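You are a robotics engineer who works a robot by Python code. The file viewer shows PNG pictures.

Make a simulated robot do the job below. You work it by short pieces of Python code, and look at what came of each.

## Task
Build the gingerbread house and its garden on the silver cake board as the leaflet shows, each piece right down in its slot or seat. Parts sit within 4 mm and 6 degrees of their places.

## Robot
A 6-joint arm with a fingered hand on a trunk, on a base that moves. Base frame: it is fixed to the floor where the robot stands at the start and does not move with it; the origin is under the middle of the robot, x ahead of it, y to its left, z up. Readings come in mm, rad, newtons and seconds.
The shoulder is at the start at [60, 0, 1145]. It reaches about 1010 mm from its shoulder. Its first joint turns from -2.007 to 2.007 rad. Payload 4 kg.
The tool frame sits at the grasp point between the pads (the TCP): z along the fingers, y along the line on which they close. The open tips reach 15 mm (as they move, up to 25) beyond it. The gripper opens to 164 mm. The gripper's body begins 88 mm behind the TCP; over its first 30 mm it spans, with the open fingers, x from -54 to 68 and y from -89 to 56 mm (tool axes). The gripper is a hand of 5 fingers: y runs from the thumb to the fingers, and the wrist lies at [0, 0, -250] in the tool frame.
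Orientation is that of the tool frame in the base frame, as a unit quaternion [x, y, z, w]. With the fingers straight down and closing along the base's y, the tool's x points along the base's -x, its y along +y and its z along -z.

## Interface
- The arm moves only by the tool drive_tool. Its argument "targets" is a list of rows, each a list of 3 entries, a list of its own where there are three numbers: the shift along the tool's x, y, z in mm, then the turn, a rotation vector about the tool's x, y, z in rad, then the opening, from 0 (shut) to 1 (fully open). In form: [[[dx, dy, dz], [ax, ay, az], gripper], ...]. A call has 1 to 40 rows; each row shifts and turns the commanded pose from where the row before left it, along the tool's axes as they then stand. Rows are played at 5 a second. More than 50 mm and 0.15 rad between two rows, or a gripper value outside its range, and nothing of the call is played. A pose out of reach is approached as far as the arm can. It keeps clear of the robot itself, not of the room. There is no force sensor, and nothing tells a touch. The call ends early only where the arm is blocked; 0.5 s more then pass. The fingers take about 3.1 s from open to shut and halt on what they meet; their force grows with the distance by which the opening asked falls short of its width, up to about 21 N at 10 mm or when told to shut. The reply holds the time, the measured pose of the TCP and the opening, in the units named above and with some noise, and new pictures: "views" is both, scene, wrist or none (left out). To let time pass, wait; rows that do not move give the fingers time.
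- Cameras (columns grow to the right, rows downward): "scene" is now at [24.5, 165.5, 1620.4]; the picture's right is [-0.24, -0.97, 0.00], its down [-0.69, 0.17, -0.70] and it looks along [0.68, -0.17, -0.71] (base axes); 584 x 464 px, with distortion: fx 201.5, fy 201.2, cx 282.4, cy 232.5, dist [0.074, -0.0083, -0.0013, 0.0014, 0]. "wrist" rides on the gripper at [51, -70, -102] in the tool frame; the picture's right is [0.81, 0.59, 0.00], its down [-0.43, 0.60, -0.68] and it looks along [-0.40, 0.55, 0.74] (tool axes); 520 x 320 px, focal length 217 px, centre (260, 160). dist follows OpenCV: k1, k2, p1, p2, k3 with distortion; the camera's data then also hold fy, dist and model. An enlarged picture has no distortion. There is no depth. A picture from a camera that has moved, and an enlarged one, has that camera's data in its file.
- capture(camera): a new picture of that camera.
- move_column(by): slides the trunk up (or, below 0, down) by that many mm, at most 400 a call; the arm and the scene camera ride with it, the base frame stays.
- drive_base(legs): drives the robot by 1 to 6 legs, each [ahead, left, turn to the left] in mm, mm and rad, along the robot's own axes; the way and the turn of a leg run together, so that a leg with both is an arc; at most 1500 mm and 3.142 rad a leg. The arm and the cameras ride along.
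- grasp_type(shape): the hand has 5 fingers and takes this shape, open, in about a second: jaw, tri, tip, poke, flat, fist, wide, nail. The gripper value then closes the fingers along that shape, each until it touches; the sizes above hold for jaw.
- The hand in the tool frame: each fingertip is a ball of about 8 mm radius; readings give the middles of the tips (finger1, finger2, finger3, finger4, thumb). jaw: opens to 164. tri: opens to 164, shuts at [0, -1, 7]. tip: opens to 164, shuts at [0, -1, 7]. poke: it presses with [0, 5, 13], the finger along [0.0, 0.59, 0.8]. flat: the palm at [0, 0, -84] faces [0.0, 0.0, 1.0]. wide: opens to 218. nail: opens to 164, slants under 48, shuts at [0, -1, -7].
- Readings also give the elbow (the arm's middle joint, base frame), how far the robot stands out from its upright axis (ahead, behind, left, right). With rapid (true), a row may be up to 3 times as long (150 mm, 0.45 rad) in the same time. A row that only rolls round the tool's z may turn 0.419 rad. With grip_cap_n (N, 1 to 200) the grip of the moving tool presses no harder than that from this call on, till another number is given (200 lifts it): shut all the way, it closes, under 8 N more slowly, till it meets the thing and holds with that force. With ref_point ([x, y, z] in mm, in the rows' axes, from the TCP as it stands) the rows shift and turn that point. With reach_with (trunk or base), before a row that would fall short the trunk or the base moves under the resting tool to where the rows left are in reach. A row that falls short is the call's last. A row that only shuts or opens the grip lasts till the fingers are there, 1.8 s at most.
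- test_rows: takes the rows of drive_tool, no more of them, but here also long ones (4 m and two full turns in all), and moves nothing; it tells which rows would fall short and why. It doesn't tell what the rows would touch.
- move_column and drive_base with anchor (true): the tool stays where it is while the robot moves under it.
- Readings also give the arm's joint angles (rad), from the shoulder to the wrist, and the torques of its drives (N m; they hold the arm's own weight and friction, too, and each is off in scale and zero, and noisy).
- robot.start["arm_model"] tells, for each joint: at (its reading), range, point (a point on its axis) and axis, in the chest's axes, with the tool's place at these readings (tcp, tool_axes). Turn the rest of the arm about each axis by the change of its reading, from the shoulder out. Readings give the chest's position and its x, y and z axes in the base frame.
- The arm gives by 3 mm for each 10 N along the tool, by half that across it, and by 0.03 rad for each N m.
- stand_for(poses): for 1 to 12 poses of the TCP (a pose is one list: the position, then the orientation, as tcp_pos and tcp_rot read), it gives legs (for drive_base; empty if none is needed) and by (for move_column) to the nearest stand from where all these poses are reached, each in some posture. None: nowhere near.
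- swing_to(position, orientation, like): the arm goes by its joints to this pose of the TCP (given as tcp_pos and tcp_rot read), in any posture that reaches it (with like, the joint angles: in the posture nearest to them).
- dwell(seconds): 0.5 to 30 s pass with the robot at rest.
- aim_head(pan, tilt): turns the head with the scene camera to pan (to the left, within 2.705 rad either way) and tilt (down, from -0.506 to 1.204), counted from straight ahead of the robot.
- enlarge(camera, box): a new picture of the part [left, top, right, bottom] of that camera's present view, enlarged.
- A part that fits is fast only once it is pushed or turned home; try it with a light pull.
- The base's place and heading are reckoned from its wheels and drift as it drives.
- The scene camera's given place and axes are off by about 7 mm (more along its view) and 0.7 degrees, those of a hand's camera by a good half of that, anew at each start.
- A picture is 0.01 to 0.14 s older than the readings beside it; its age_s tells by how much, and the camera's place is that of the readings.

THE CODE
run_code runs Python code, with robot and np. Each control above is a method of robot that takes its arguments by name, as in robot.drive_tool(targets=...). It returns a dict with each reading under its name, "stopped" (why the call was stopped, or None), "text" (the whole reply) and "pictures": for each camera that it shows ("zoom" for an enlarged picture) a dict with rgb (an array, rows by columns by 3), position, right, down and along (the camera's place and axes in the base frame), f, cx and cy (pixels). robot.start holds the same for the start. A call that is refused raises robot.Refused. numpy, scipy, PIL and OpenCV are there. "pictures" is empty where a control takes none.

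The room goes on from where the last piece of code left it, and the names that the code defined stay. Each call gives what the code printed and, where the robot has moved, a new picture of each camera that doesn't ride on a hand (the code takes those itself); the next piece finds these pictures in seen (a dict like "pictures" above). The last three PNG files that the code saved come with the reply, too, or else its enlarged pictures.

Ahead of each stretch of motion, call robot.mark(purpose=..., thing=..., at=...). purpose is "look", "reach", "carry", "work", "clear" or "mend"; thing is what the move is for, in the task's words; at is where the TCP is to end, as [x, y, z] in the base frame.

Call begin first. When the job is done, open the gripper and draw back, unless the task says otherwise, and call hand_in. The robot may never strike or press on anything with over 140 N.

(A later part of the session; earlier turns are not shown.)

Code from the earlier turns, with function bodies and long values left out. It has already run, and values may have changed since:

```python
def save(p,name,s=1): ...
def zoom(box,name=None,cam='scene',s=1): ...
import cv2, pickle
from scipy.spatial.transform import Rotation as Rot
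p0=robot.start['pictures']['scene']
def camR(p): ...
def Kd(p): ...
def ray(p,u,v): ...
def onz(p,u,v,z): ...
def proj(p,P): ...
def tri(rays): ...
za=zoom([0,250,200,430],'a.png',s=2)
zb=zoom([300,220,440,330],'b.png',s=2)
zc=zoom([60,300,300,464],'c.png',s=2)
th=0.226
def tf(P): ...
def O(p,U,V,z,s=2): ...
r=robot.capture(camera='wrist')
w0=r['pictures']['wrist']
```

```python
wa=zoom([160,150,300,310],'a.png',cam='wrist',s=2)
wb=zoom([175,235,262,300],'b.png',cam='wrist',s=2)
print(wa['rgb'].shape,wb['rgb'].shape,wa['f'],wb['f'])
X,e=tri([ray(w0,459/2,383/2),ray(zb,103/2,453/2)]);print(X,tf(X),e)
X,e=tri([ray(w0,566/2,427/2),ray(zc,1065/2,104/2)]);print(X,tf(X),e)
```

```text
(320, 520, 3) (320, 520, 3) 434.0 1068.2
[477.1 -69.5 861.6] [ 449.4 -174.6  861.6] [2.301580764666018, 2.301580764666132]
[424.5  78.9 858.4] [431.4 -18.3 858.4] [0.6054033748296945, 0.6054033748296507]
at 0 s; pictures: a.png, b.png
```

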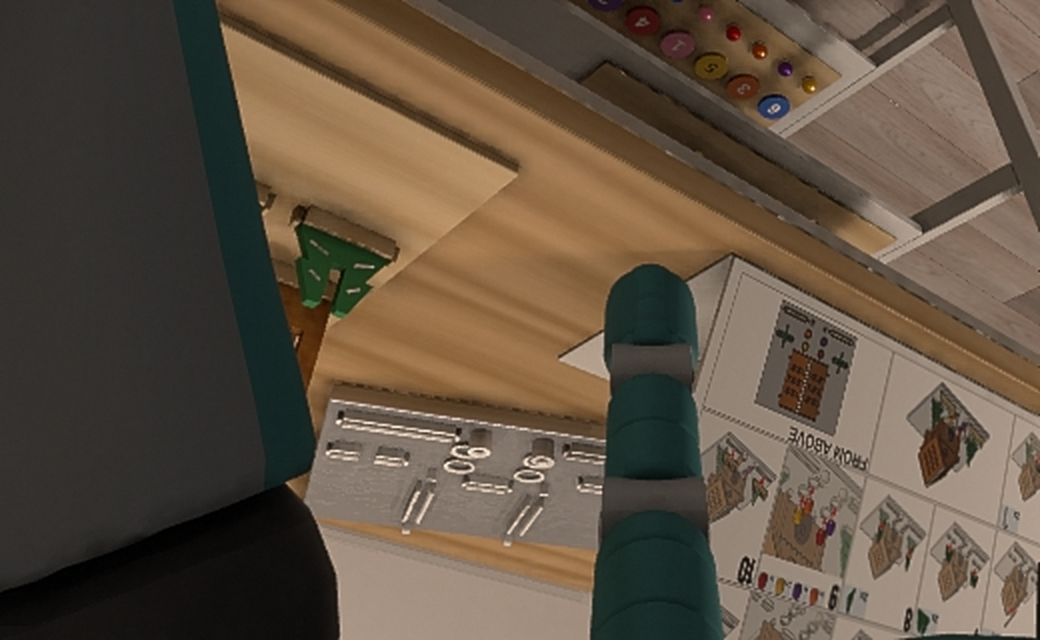

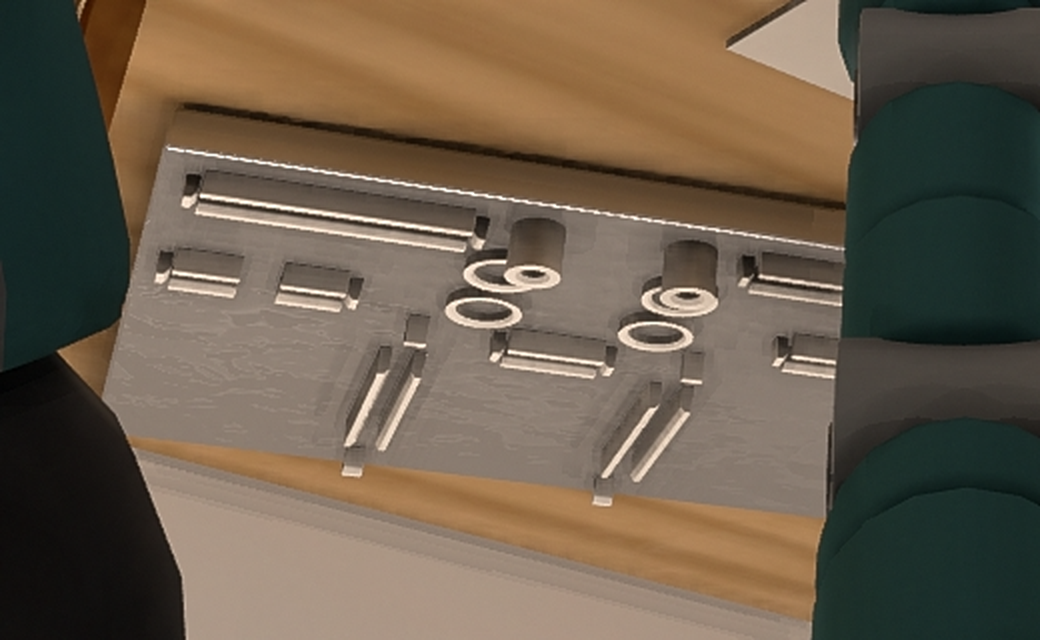

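```python
def onplane(p,u,v,n,d):
    o,r=ray(p,u,v); n=np.array(n,float); return o+r*(d-n@o)/(n@r)
ev=np.array([-np.sin(th),np.cos(th),0]); eu=np.array([np.cos(th),np.sin(th),0])
zl=zoom([130,225,290,345])
print('leaf TR',tf(onplane(zl,476,12,ev,-18)),'BL',tf(onz(zl,151,443,858)),'BR',tf(onz(zl,547,262,858)))
vL=tf(onz(zl,151,443,858))[1]
print('leaf TL',tf(onplane(zl,10,167,ev,vL)))
print('foot',tf(O(wb,727,45,856)))
zs=zoom([185,195,285,265]); zr=zoom([270,180,400,280])
for n,uv in dict(B=(315,114),L=(44,283),R=(501,235)).items(): print('board',n,tf(onz(zs,*uv,867)))
X,e=tri([ray(zs,501,235),ray(wb,167/2,148/2)]);print(tf(X),e)
for n,uv in dict(FL=(183,429),FR=(541,266),BL=(21,200),gab1=(55,208),gab2=(185,157),roof1=(78,253),wall1=(110,295),tb1=(140,341),tt1=(209,312),rod1=(392,297),rod2=(490,255),cane2=(336,112),door=(350,154),f1=(360,196),f2=(398,235)).items(): print('rack',n,tf(onz(zr,*uv,862)))
am=robot.start['arm_model']; q0=np.array(am['at']); AP=np.array(am['point']); AX=np.array(am['axis']); RNG=np.array(am['range'])
T0=np.eye(4); T0[:3,:3]=np.array(am['tool_axes']).T; T0[:3,3]=am['tcp']
def fk(q):
    T=np.eye(4); pts=[]
    for i in range(7):
        pts.append(T[:3,:3]@AP[i]+T[:3,3])
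        if i==2: continue
        a=AX[i]/np.linalg.norm(AX[i]); R=Rot.from_rotvec(a*(q[i]-q0[i])).as_matrix()
        M=np.eye(4);M[:3,:3]=R;M[:3,3]=AP[i]-R@AP[i]; T=T@M
    return T@T0,np.array(pts)
print(fk(q0))
```

```text
leaf TR [ 583.8  -18.  1104.5] BL [430.8 388.1 858. ] BR [430.7 -19.  858. ]
leaf TL [ 572.7  388.1 1114.8]
foot [616.8 -16.4 856. ]
board B [1006.7  -34.2  867. ]
board L [889.8 246.6 867. ]
board R [ 767.6 -129.7  867. ]
[ 760.  -125.9  872.5] [2.1599698079722236, 2.159969807972439]
rack FL [ 452.6 -175.5  862. ]
rack FR [ 455.9 -650.   862. ]
rack BL [ 816.1 -173.3  862. ]
rack gab1 [ 785.1 -203.7  862. ]
rack gab2 [ 796.1 -393.3  862. ]
rack roof1 [ 706.4 -193.8  862. ]
rack wall1 [ 634.2 -195.6  862. ]
rack tb1 [ 564.3 -192.7  862. ]
rack tt1 [ 565.5 -278.8  862. ]
rack rod1 [ 494.5 -468.9  862. ]
rack rod2 [ 494.3 -611.4  862. ]
rack cane2 [ 785.2 -624.   862. ]
rack door [ 707.3 -584.3  862. ]
rack f1 [ 639. -544.  862.]
rack f2 [ 566.2 -539.7  862. ]
(array([[  -1. ,    0. ,    0. ,  245.8],
       [   0. ,    1. ,    0. , -271.9],
       [  -0. ,    0. ,   -1. ,  -72.9],
       [   0. ,    0. ,    0. ,    1. ]]), array([[  59.9,   -0.3,  -99.7],
       [  59.9,   -0.3,    0.3],
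       [  47.2,   18.2,  103.7],
       [  39. ,   30.1,  353.3],
       [ 112.9,  -77.9,  319.6],
       [ 245.7, -271.9,  177.1],
       [ 245.7, -271.9,  107.1]]))
at 0 s; pictures: 021_zoom.png, 022_zoom.png, 023_zoom.png
```

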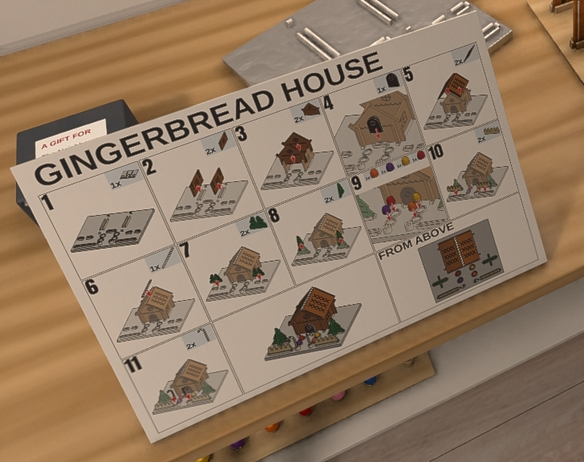

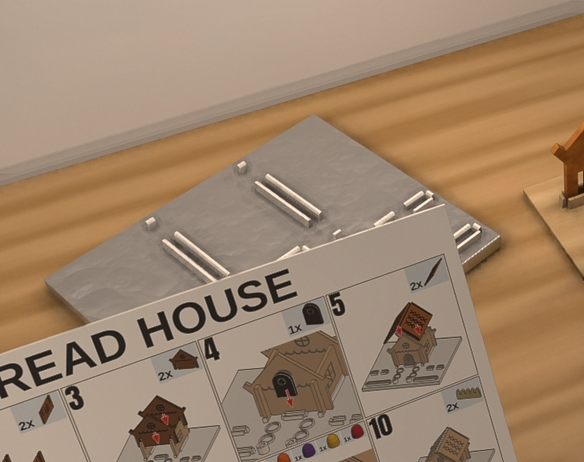

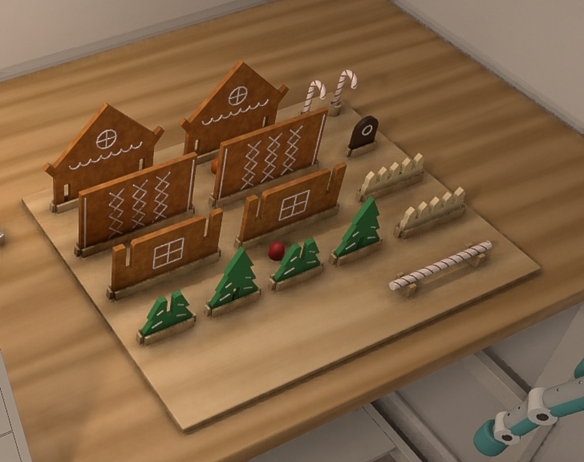

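```python
def W(u,v,z): 
    c,s=np.cos(th),np.sin(th); return np.array([c*u-s*v,s*u+c*v,z])
def rectify(p,o,ex,ey,w,h,s):
    X,Y=np.meshgrid((np.arange(int(w*s))+.5)/s,(np.arange(int(h*s))+.5)/s)
    P=np.array(o)+X[...,None]*np.array(ex)+Y[...,None]*np.array(ey)
    uv=proj(p,P.reshape(-1,3)).reshape(*X.shape,2).astype(np.float32)-0.5
    return cv2.remap(p['rgb'],uv[...,0],uv[...,1],cv2.INTER_CUBIC)
TL=W(578,388,1110);TR=W(578,-18,1110);BL=W(431,388,858)
ex=(TR-TL)/np.linalg.norm(TR-TL);ey=(BL-TL)/np.linalg.norm(BL-TL)
z1=zoom([228,262,288,310]); save(rectify(z1,TL+ex*270+ey*185,ex,ey,140,110,8),'a.png')
z2=zoom([195,283,255,331]); save(rectify(z2,TL+ex*110+ey*195,ex,ey,140,100,8),'b.png')
z3=zoom([205,228,280,288]); save(rectify(z3,TL+ex*230+ey*25,ex,ey,180,180,6),'c.png')
startzooms=dict(zl=zl,zs=zs,zr=zr,r1=zoom([272,188,352,252]),r2=zoom([315,185,395,249]),r3=zoom([290,215,370,279]),b=zoom([190,205,275,260]),wb=wb,wa=wa)
```

```text
at 0 s; pictures: a.png, b.png, c.png
```

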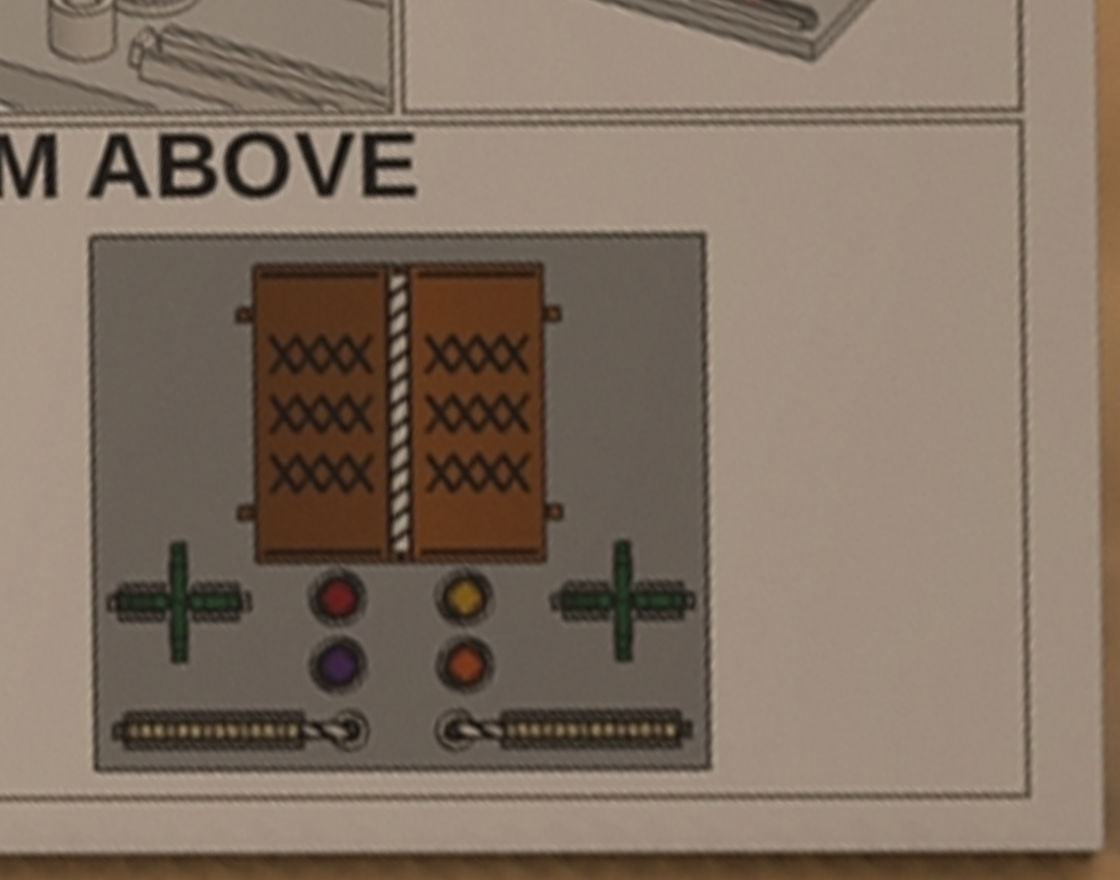

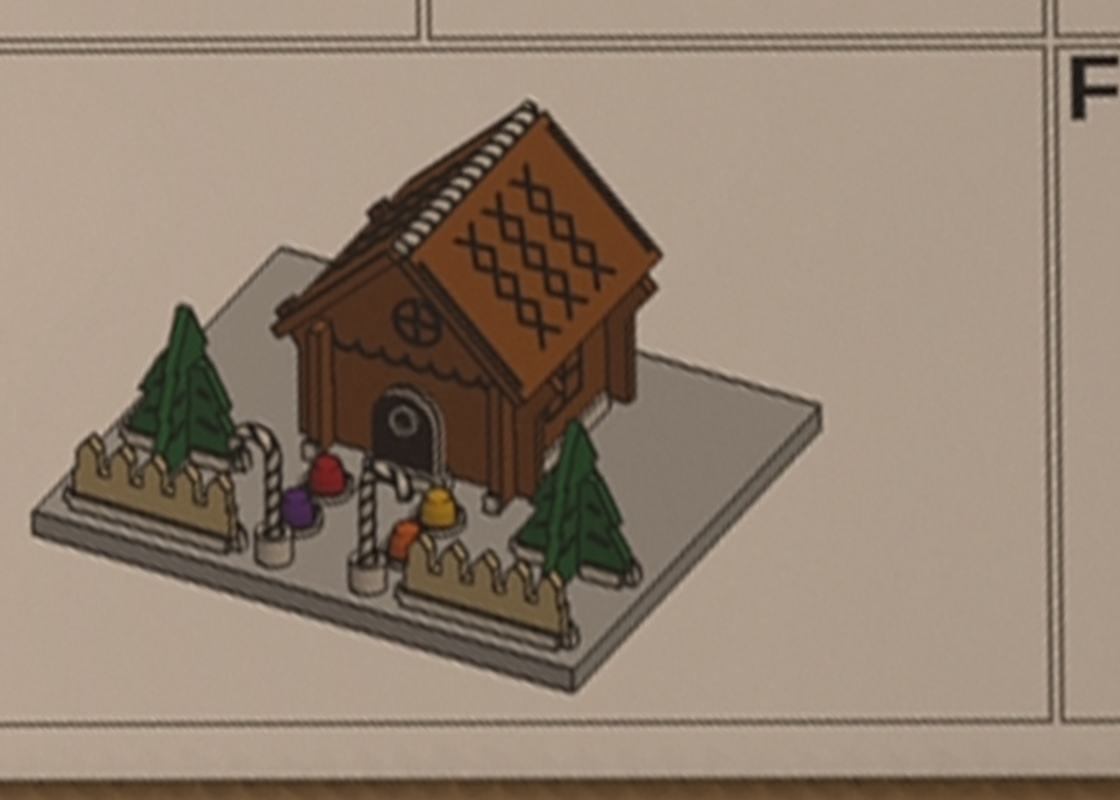

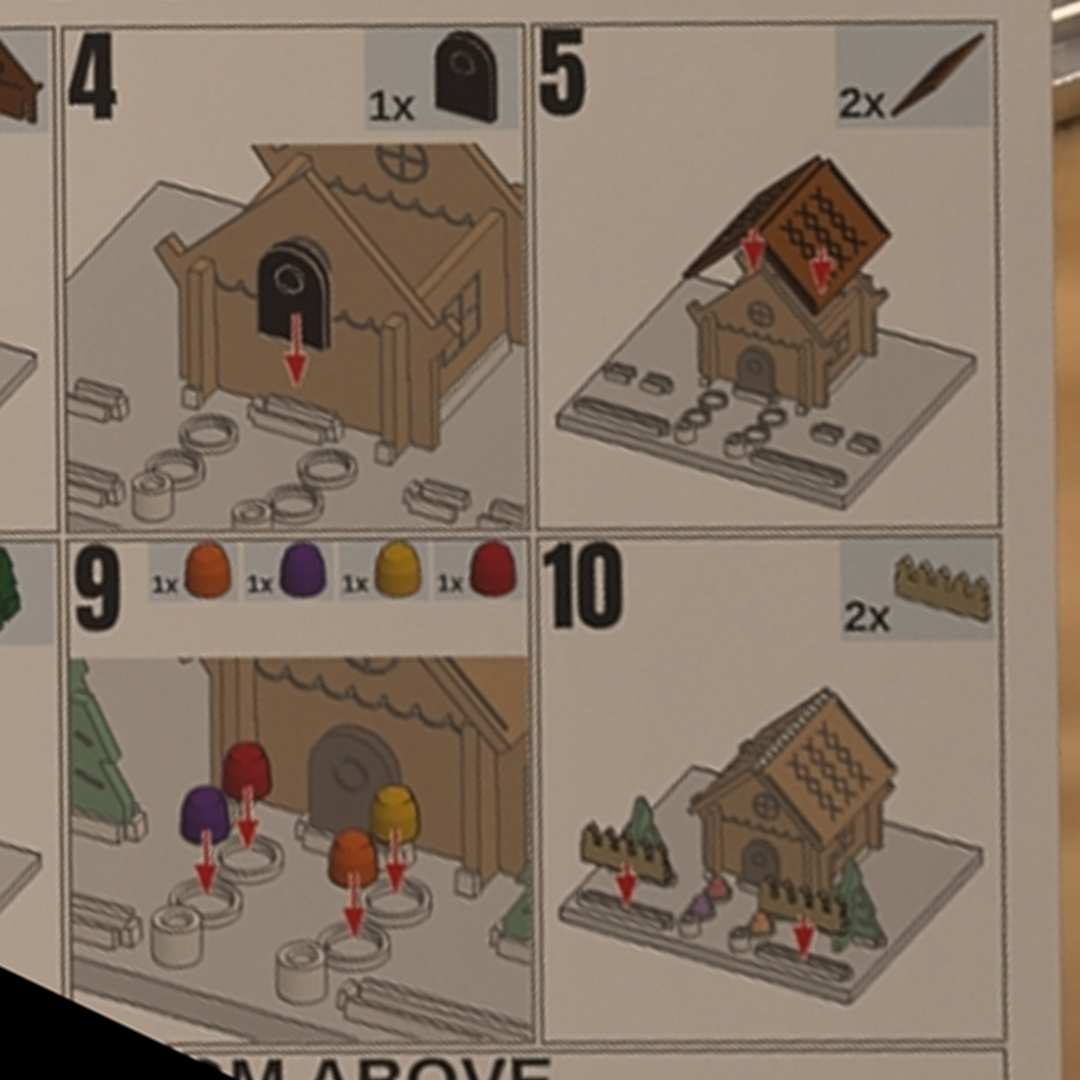

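```python
robot.mark(purpose='reach',thing='side wall',at=[700,-100,1070])
r=robot.grasp_type(shape='tri'); print(r['text'])
w1=robot.capture(camera='wrist')['pictures']['wrist']; save(w1,'a.png',2)
zoom([400,0,520,320],'b.png',cam='wrist',s=2)
zoom([360,195,460,295],'c.png',s=2);
```

```text
time: 0.9
tcp_pos: [246.0, -271.8, 1070.0]
tcp_rot: [0.0, 1.0, 0.0, 0.0]
opening: 164.1
shape: tri
fingertips: [[107.4, -34.3, -6.8], [52.3, 73.1, 6.6], [-53.4, 72.6, 7.0], [-107.9, -35.0, -6.3], [0.0, -89.8, 6.5]]
joint angles: [0.97, -0.215, 0.0, 2.33, 0.0, 1.026, -2.541]
joint torques: [0.19, -8.7, 0.22, -11.15, -0.1, -0.01, -0.03]
elbow: [37.1, 31.2, 1498.0]
trunk travel left (down, up): [-673.0, 317.0]
robot x, y, heading: [0.0, 1.7, -0.001]
stands out: [368.0, 308.0, 308.0, 370.0]
chest position: [-1.1, -0.5, 1143.5]
chest axes: [[1.0, 0.0, -0.0001], [0.0, 1.0, -0.0003], [0.0001, 0.0003, 1.0]]
head pan, tilt: [-0.237, 0.791]
at 1 s; pictures: scene, a.png, b.png, c.png
```

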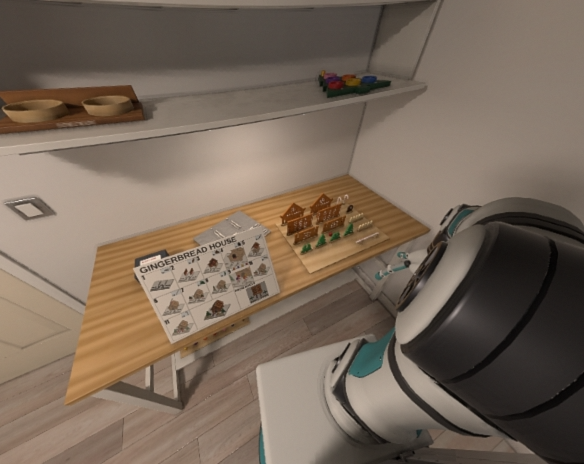

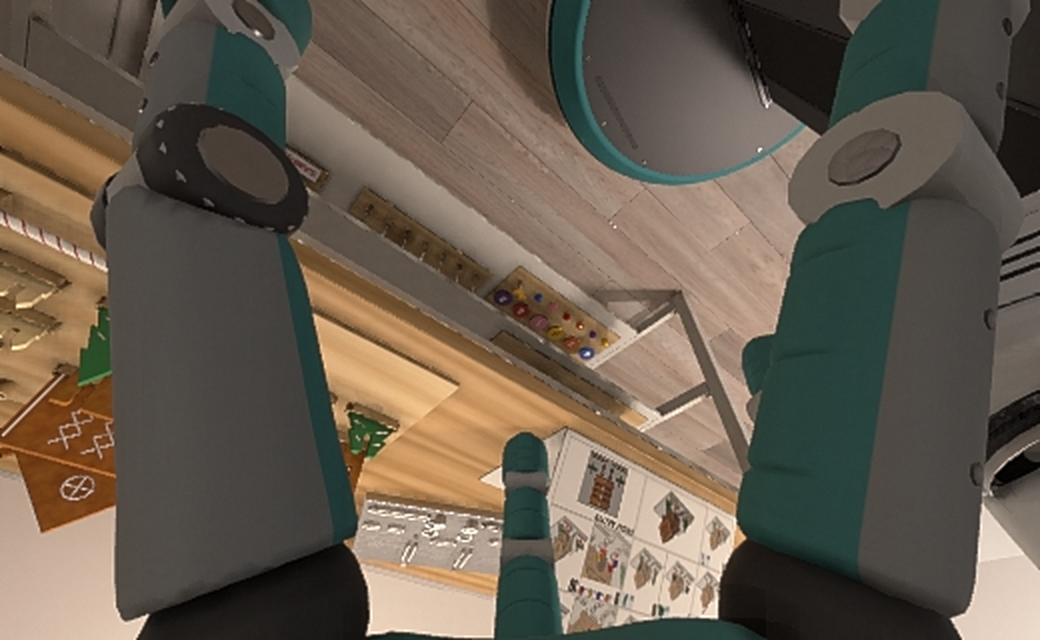

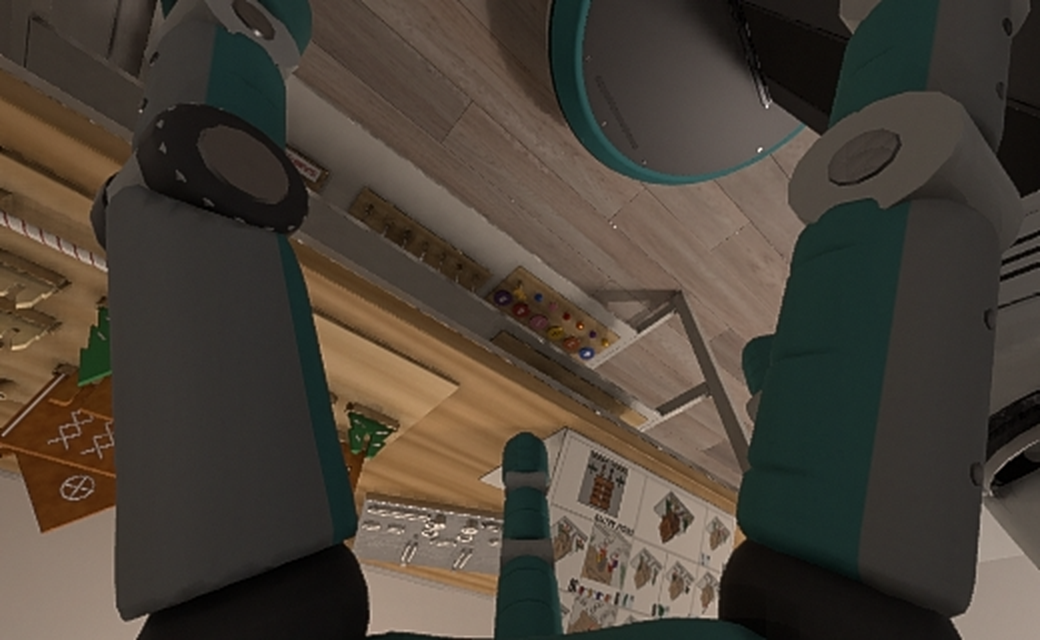

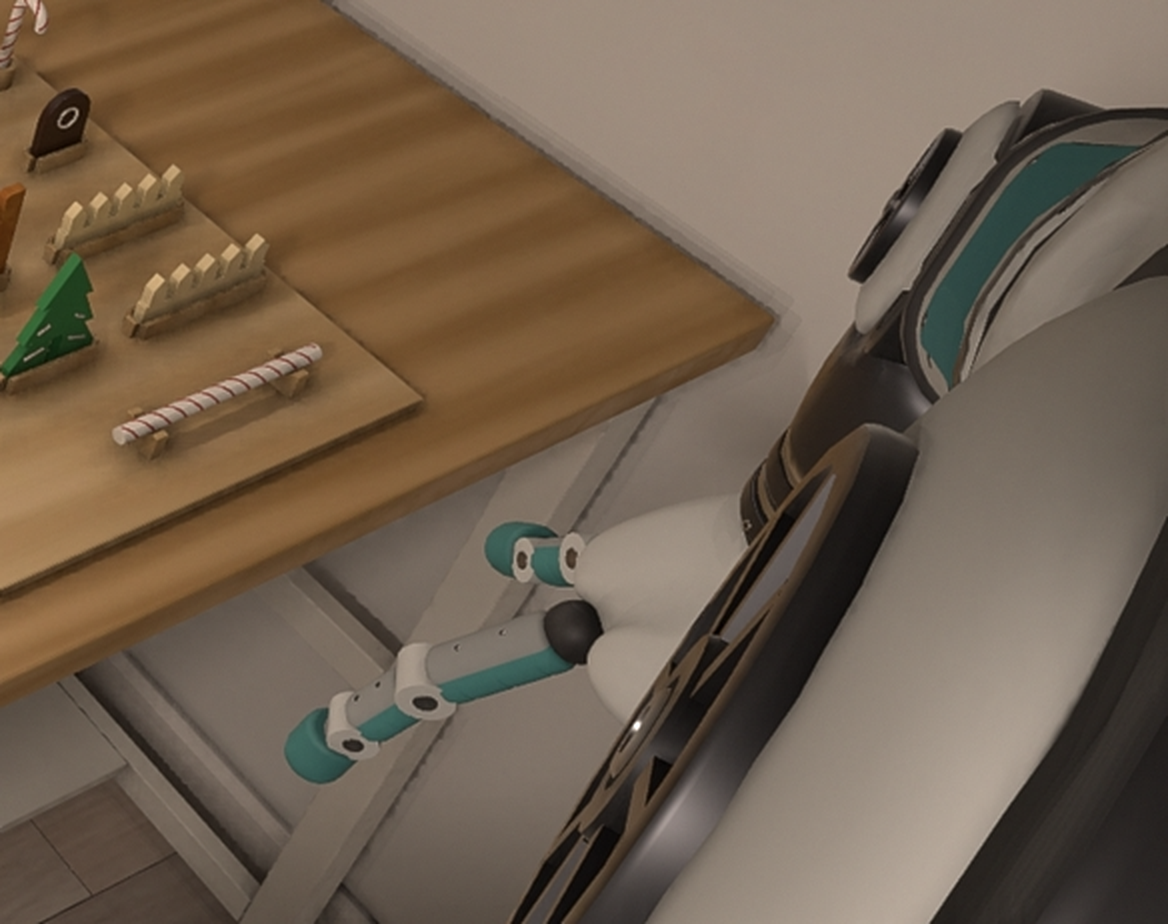

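```python
tgt=W(218,-170,0)[:2]-np.array([0,1.7]); t=0.227
M=np.array([[np.sin(t),-(1-np.cos(t))],[1-np.cos(t),np.sin(t)]])/t
al=np.linalg.solve(M,tgt); print(tgt,al)
robot.mark(purpose='reach',thing='side wall',at=[float(x) for x in W(464,-442,1070)])
r=robot.drive_base(legs=[[float(al[0]),float(al[1]),t]]); print(r['text'])
p1=r['pictures']['scene']; print({k:v for k,v in p1.items() if k!='rgb'}); save(p1,'a.png',2)
w2=robot.capture(camera='wrist')['pictures']['wrist']; save(w2,'b.png',2)
```

```text
[ 250.6 -118.5] [ 236.  -146.5]
time: 3.2
tcp_pos: [552.3, -322.2, 1072.1]
tcp_rot: [-0.116, 0.993, 0.001, 0.0]
opening: 163.9
shape: tri
fingertips: [[113.1, -37.2, -11.2], [52.3, 73.1, 6.6], [-53.4, 72.6, 7.0], [-112.6, -37.0, -10.9], [0.0, -89.8, 6.5]]
joint angles: [0.97, -0.215, 0.0, 2.33, 0.0, 1.026, -2.541]
joint torques: [0.39, -8.1, 0.09, -11.21, -0.09, -0.02, -0.08]
elbow: [282.6, -79.7, 1499.5]
trunk travel left (down, up): [-673.0, 317.0]
robot x, y, heading: [247.3, -114.0, 0.236]
stands out: [373.0, 348.0, 308.0, 370.0]
chest position: [251.0, -115.7, 1144.5]
chest axes: [[0.9729, 0.2312, -0.0003], [-0.2312, 0.9729, -0.0002], [0.0002, 0.0002, 1.0]]
head pan, tilt: [-0.237, 0.791]
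{'position': array([ 236.3,   51.1, 1620.4]), 'right': array([-0., -1.,  0.]), 'down': array([-0.7,  0. , -0.7]), 'along': array([ 0.7, -0. , -0.7]), 'f': 201.5, 'cx': 282.4, 'cy': 232.5, 'fy': 201.2, 'dist': array([ 0.1, -0. , -0. ,  0. ,  0. ]), 'model': 'radial', 'age_s': 0.112}
at 3 s; pictures: scene, a.png, b.png
```

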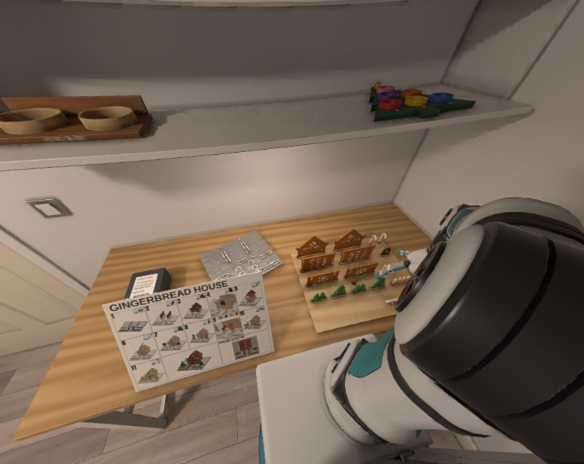

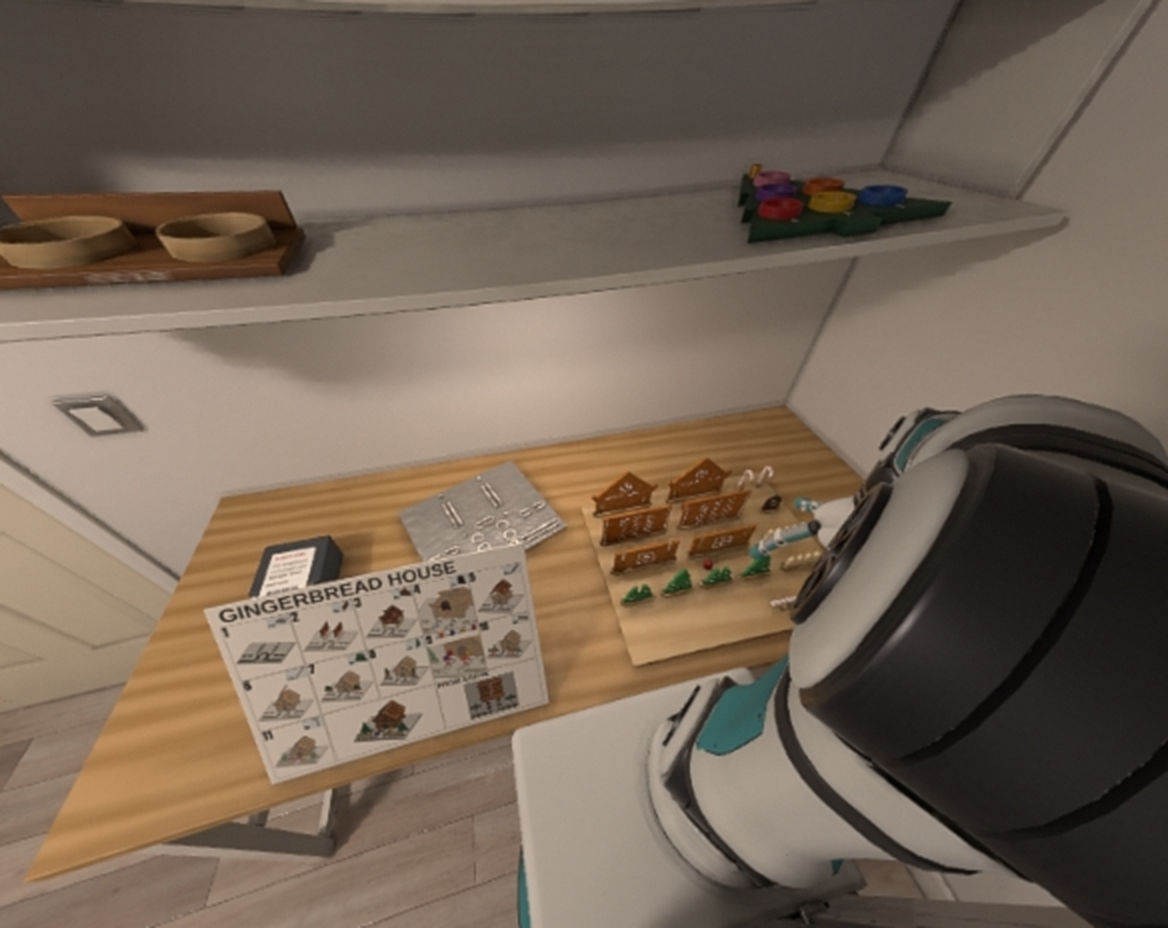

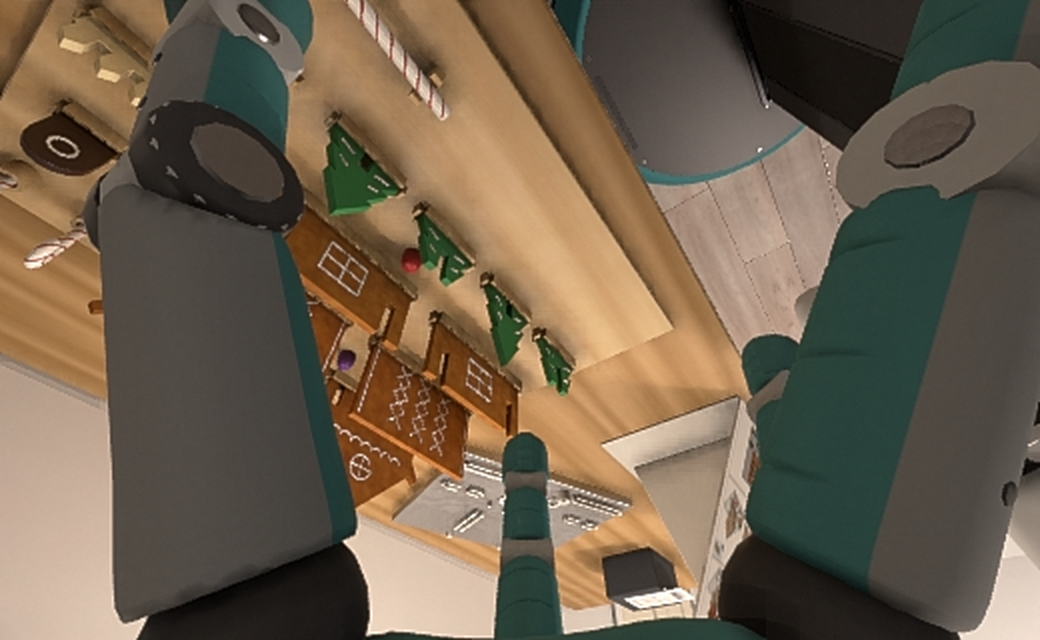

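```python
np.set_printoptions(precision=2,suppress=True,linewidth=150)
V={}
V['s1_board']=zoom([195,215,292,292],'a.png',s=2)
V['s1_rackL']=zoom([285,225,382,302],'b.png',s=2)
V['s1_rackR']=zoom([330,220,427,297],'c.png',s=2)
for k in V: print(k,{a:b for a,b in V[k].items() if a!='rgb'})
```

```text
s1_board {'position': array([ 236.3,   51.1, 1620.4]), 'right': array([-0., -1.,  0.]), 'down': array([-0.71,  0.  , -0.7 ]), 'along': array([ 0.7 , -0.  , -0.71]), 'f': 1213.2, 'cx': 522.9, 'cy': 105.1, 'age_s': 0.112}
s1_rackL {'position': array([ 236.3,   51.1, 1620.4]), 'right': array([-0., -1.,  0.]), 'down': array([-0.71,  0.  , -0.7 ]), 'along': array([ 0.7 , -0.  , -0.71]), 'f': 1215.7, 'cx': -10.6, 'cy': 45.1, 'age_s': 0.112}
s1_rackR {'position': array([ 236.3,   51.1, 1620.4]), 'right': array([-0., -1.,  0.]), 'down': array([-0.71,  0.  , -0.7 ]), 'along': array([ 0.7 , -0.  , -0.71]), 'f': 1219.3, 'cx': -272.0, 'cy': 75.0, 'age_s': 0.112}
at 3 s; pictures: a.png, b.png, c.png
```

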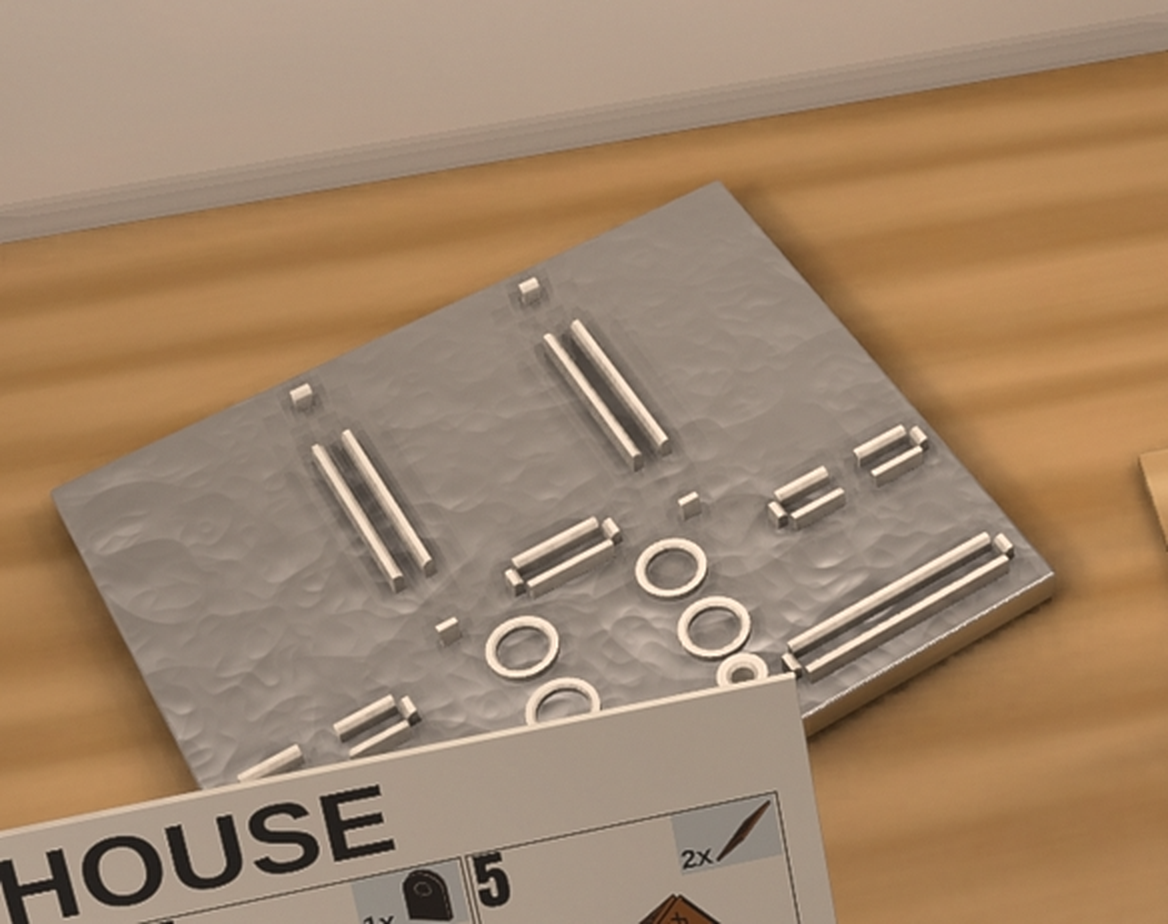

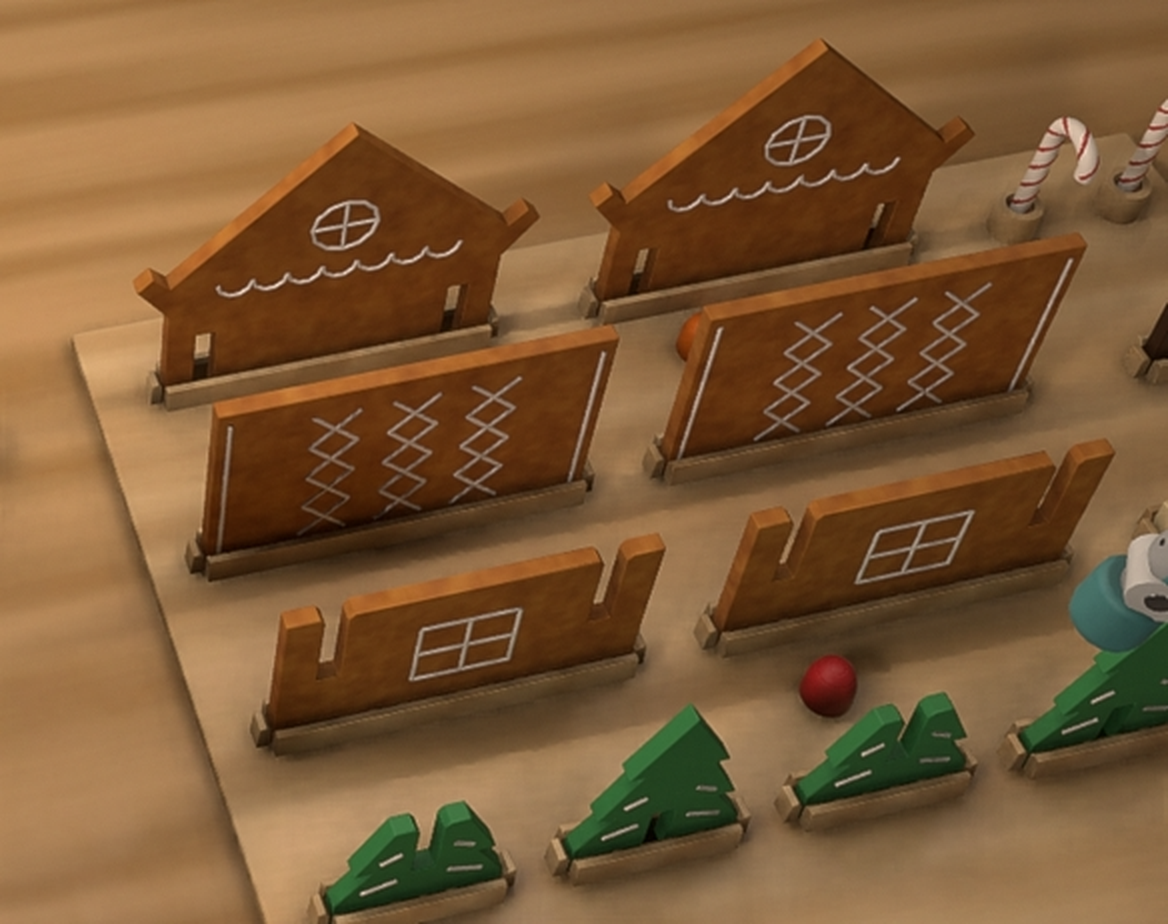

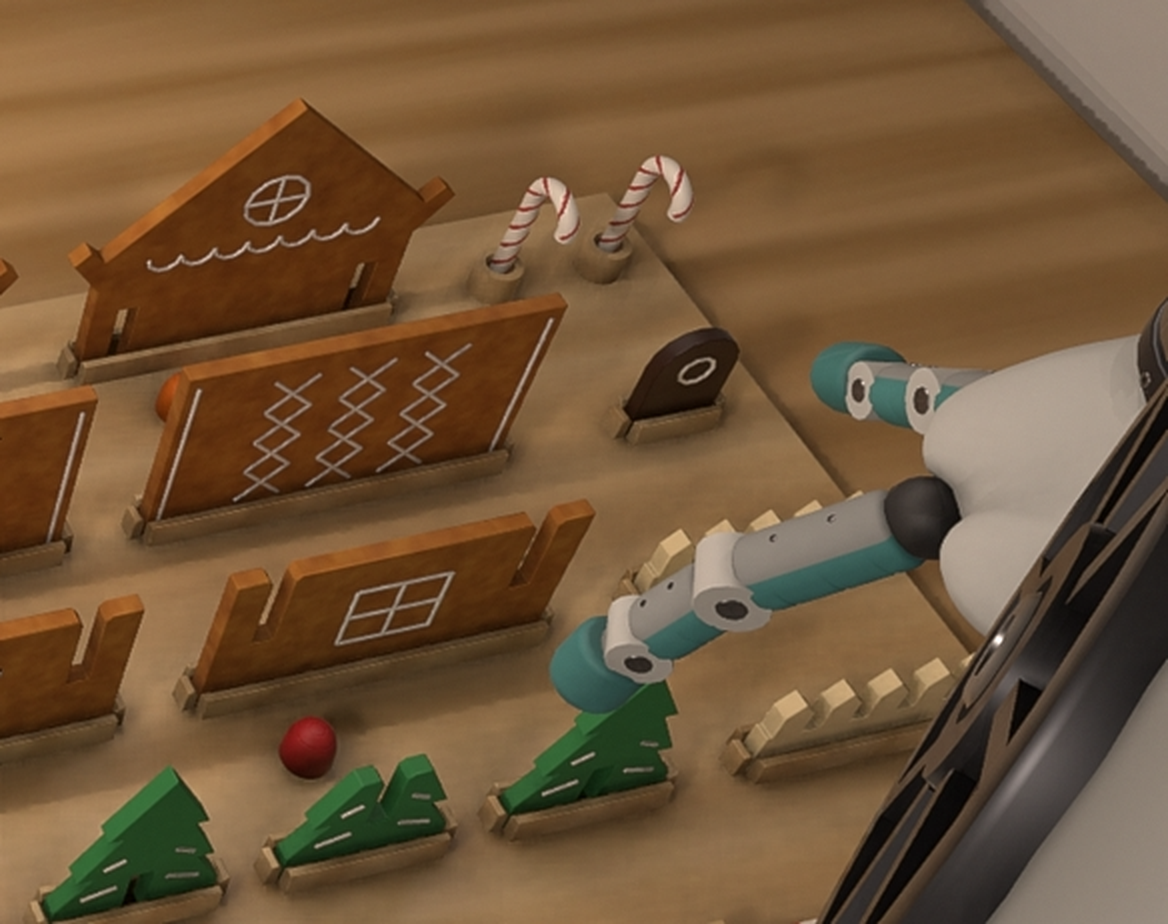

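```python
def mosaic(cam,box,scale):
    W0,H0=(520,320) if cam=='wrist' else (584,464)
    tw,thh=W0/scale,H0/scale
    l,t,r_,b=box
    nx=max(1,int(np.ceil((r_-l)/(tw*0.9)-0.11))); ny=max(1,int(np.ceil((b-t)/(thh*0.9)-0.11)))
    xs=np.linspace(l,r_-tw,nx) if nx>1 else [(l+r_-tw)/2]; ys=np.linspace(t,b-thh,ny) if ny>1 else [(t+b-thh)/2]
    tiles=[]
    for y in ys:
        for x in xs:
            x=min(max(x,0),W0-tw);y=min(max(y,0),H0-thh)
            tiles.append(robot.enlarge(camera=cam,box=[int(round(x)),int(round(y)),int(round(x+tw)),int(round(y+thh))])['pictures']['zoom'])
    f=float(np.mean([p['f'] for p in tiles]))
    x0=min(-p['cx']/p['f'] for p in tiles); x1=max((W0-p['cx'])/p['f'] for p in tiles)
    y0=min(-p['cy']/p['f'] for p in tiles); y1=max((H0-p['cy'])/p['f'] for p in tiles)
    w,h=int(round((x1-x0)*f)),int(round((y1-y0)*f)); cx,cy=-x0*f,-y0*f
    acc=np.zeros((h,w,3),np.float32); ws=np.zeros((h,w),np.float32)
    U,Vv=np.meshgrid(np.arange(w)+.5,np.arange(h)+.5)
    for p in tiles:
        u=((U-cx)/f*p['f']+p['cx']).astype(np.float32); v=((Vv-cy)/f*p['f']+p['cy']).astype(np.float32)
        wt=np.clip(np.minimum(np.minimum(u,W0-u),np.minimum(v,H0-v)),0,20)
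        acc+=cv2.remap(p['rgb'],u-.5,v-.5,cv2.INTER_CUBIC,borderMode=cv2.BORDER_REPLICATE)*wt[...,None]; ws+=wt
    out={k:tiles[0][k] for k in ('position','right','down','along')}
    out.update(rgb=np.clip(acc/np.maximum(ws,1e-6)[...,None],0,255).astype(np.uint8),f=f,cx=cx,cy=cy,cam=cam)
    return out
for n,(a,b) in dict(shelfFR=((851,171),(1066,214)),tray=((289,238),(283,275)),tree=((655,193),(750,240)),tree2=((781,166),(950,209)),tableBR=((697,350),(786,405)),tableBL=((196,492),(221,497)),tableFL=((130,808),(26,878)),leafTR=((523,456),(524,545)),leafTL=((265,535),(205,608))).items():
    X,e=tri([ray(p0,a[0]/2,a[1]/2),ray(p1,b[0]/2,b[1]/2)]); print(n,tf(X),np.round(e,1))
import time; t0=time.time()
V['w2']=mosaic('wrist',[130,0,390,320],4); print(time.time()-t0,V['w2']['rgb'].shape); save(V['w2'],'a.png')
print(robot.capture(camera='wrist').keys())
```

```text
shelfFR [  850.05 -1005.11  1386.7 ] [1.1 1.1]
tray [ 848.37  217.95 1413.01] [0. 0.]
tree [ 815.29 -411.46 1420.89] [1.2 1.2]
tree2 [ 823.38 -734.05 1427.25] [0.3 0.3]
tableBR [ 1176.99 -1003.55   760.52] [3.7 3.7]
tableBL [1087.64  667.23  828.04] [1.2 1.2]
tableFL [433.47 686.77 805.95] [2. 2.]
leafTR [ 608.54  -24.03 1071.14] [2.2 2.2]
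leafTL [ 603.52  401.71 1087.21] [0.2 0.2]
11.629822015762329 (1280, 1040, 3)
dict_keys(['stopped', 'text', 'taken', 'pictures'])
at 3 s; pictures: a.png
```

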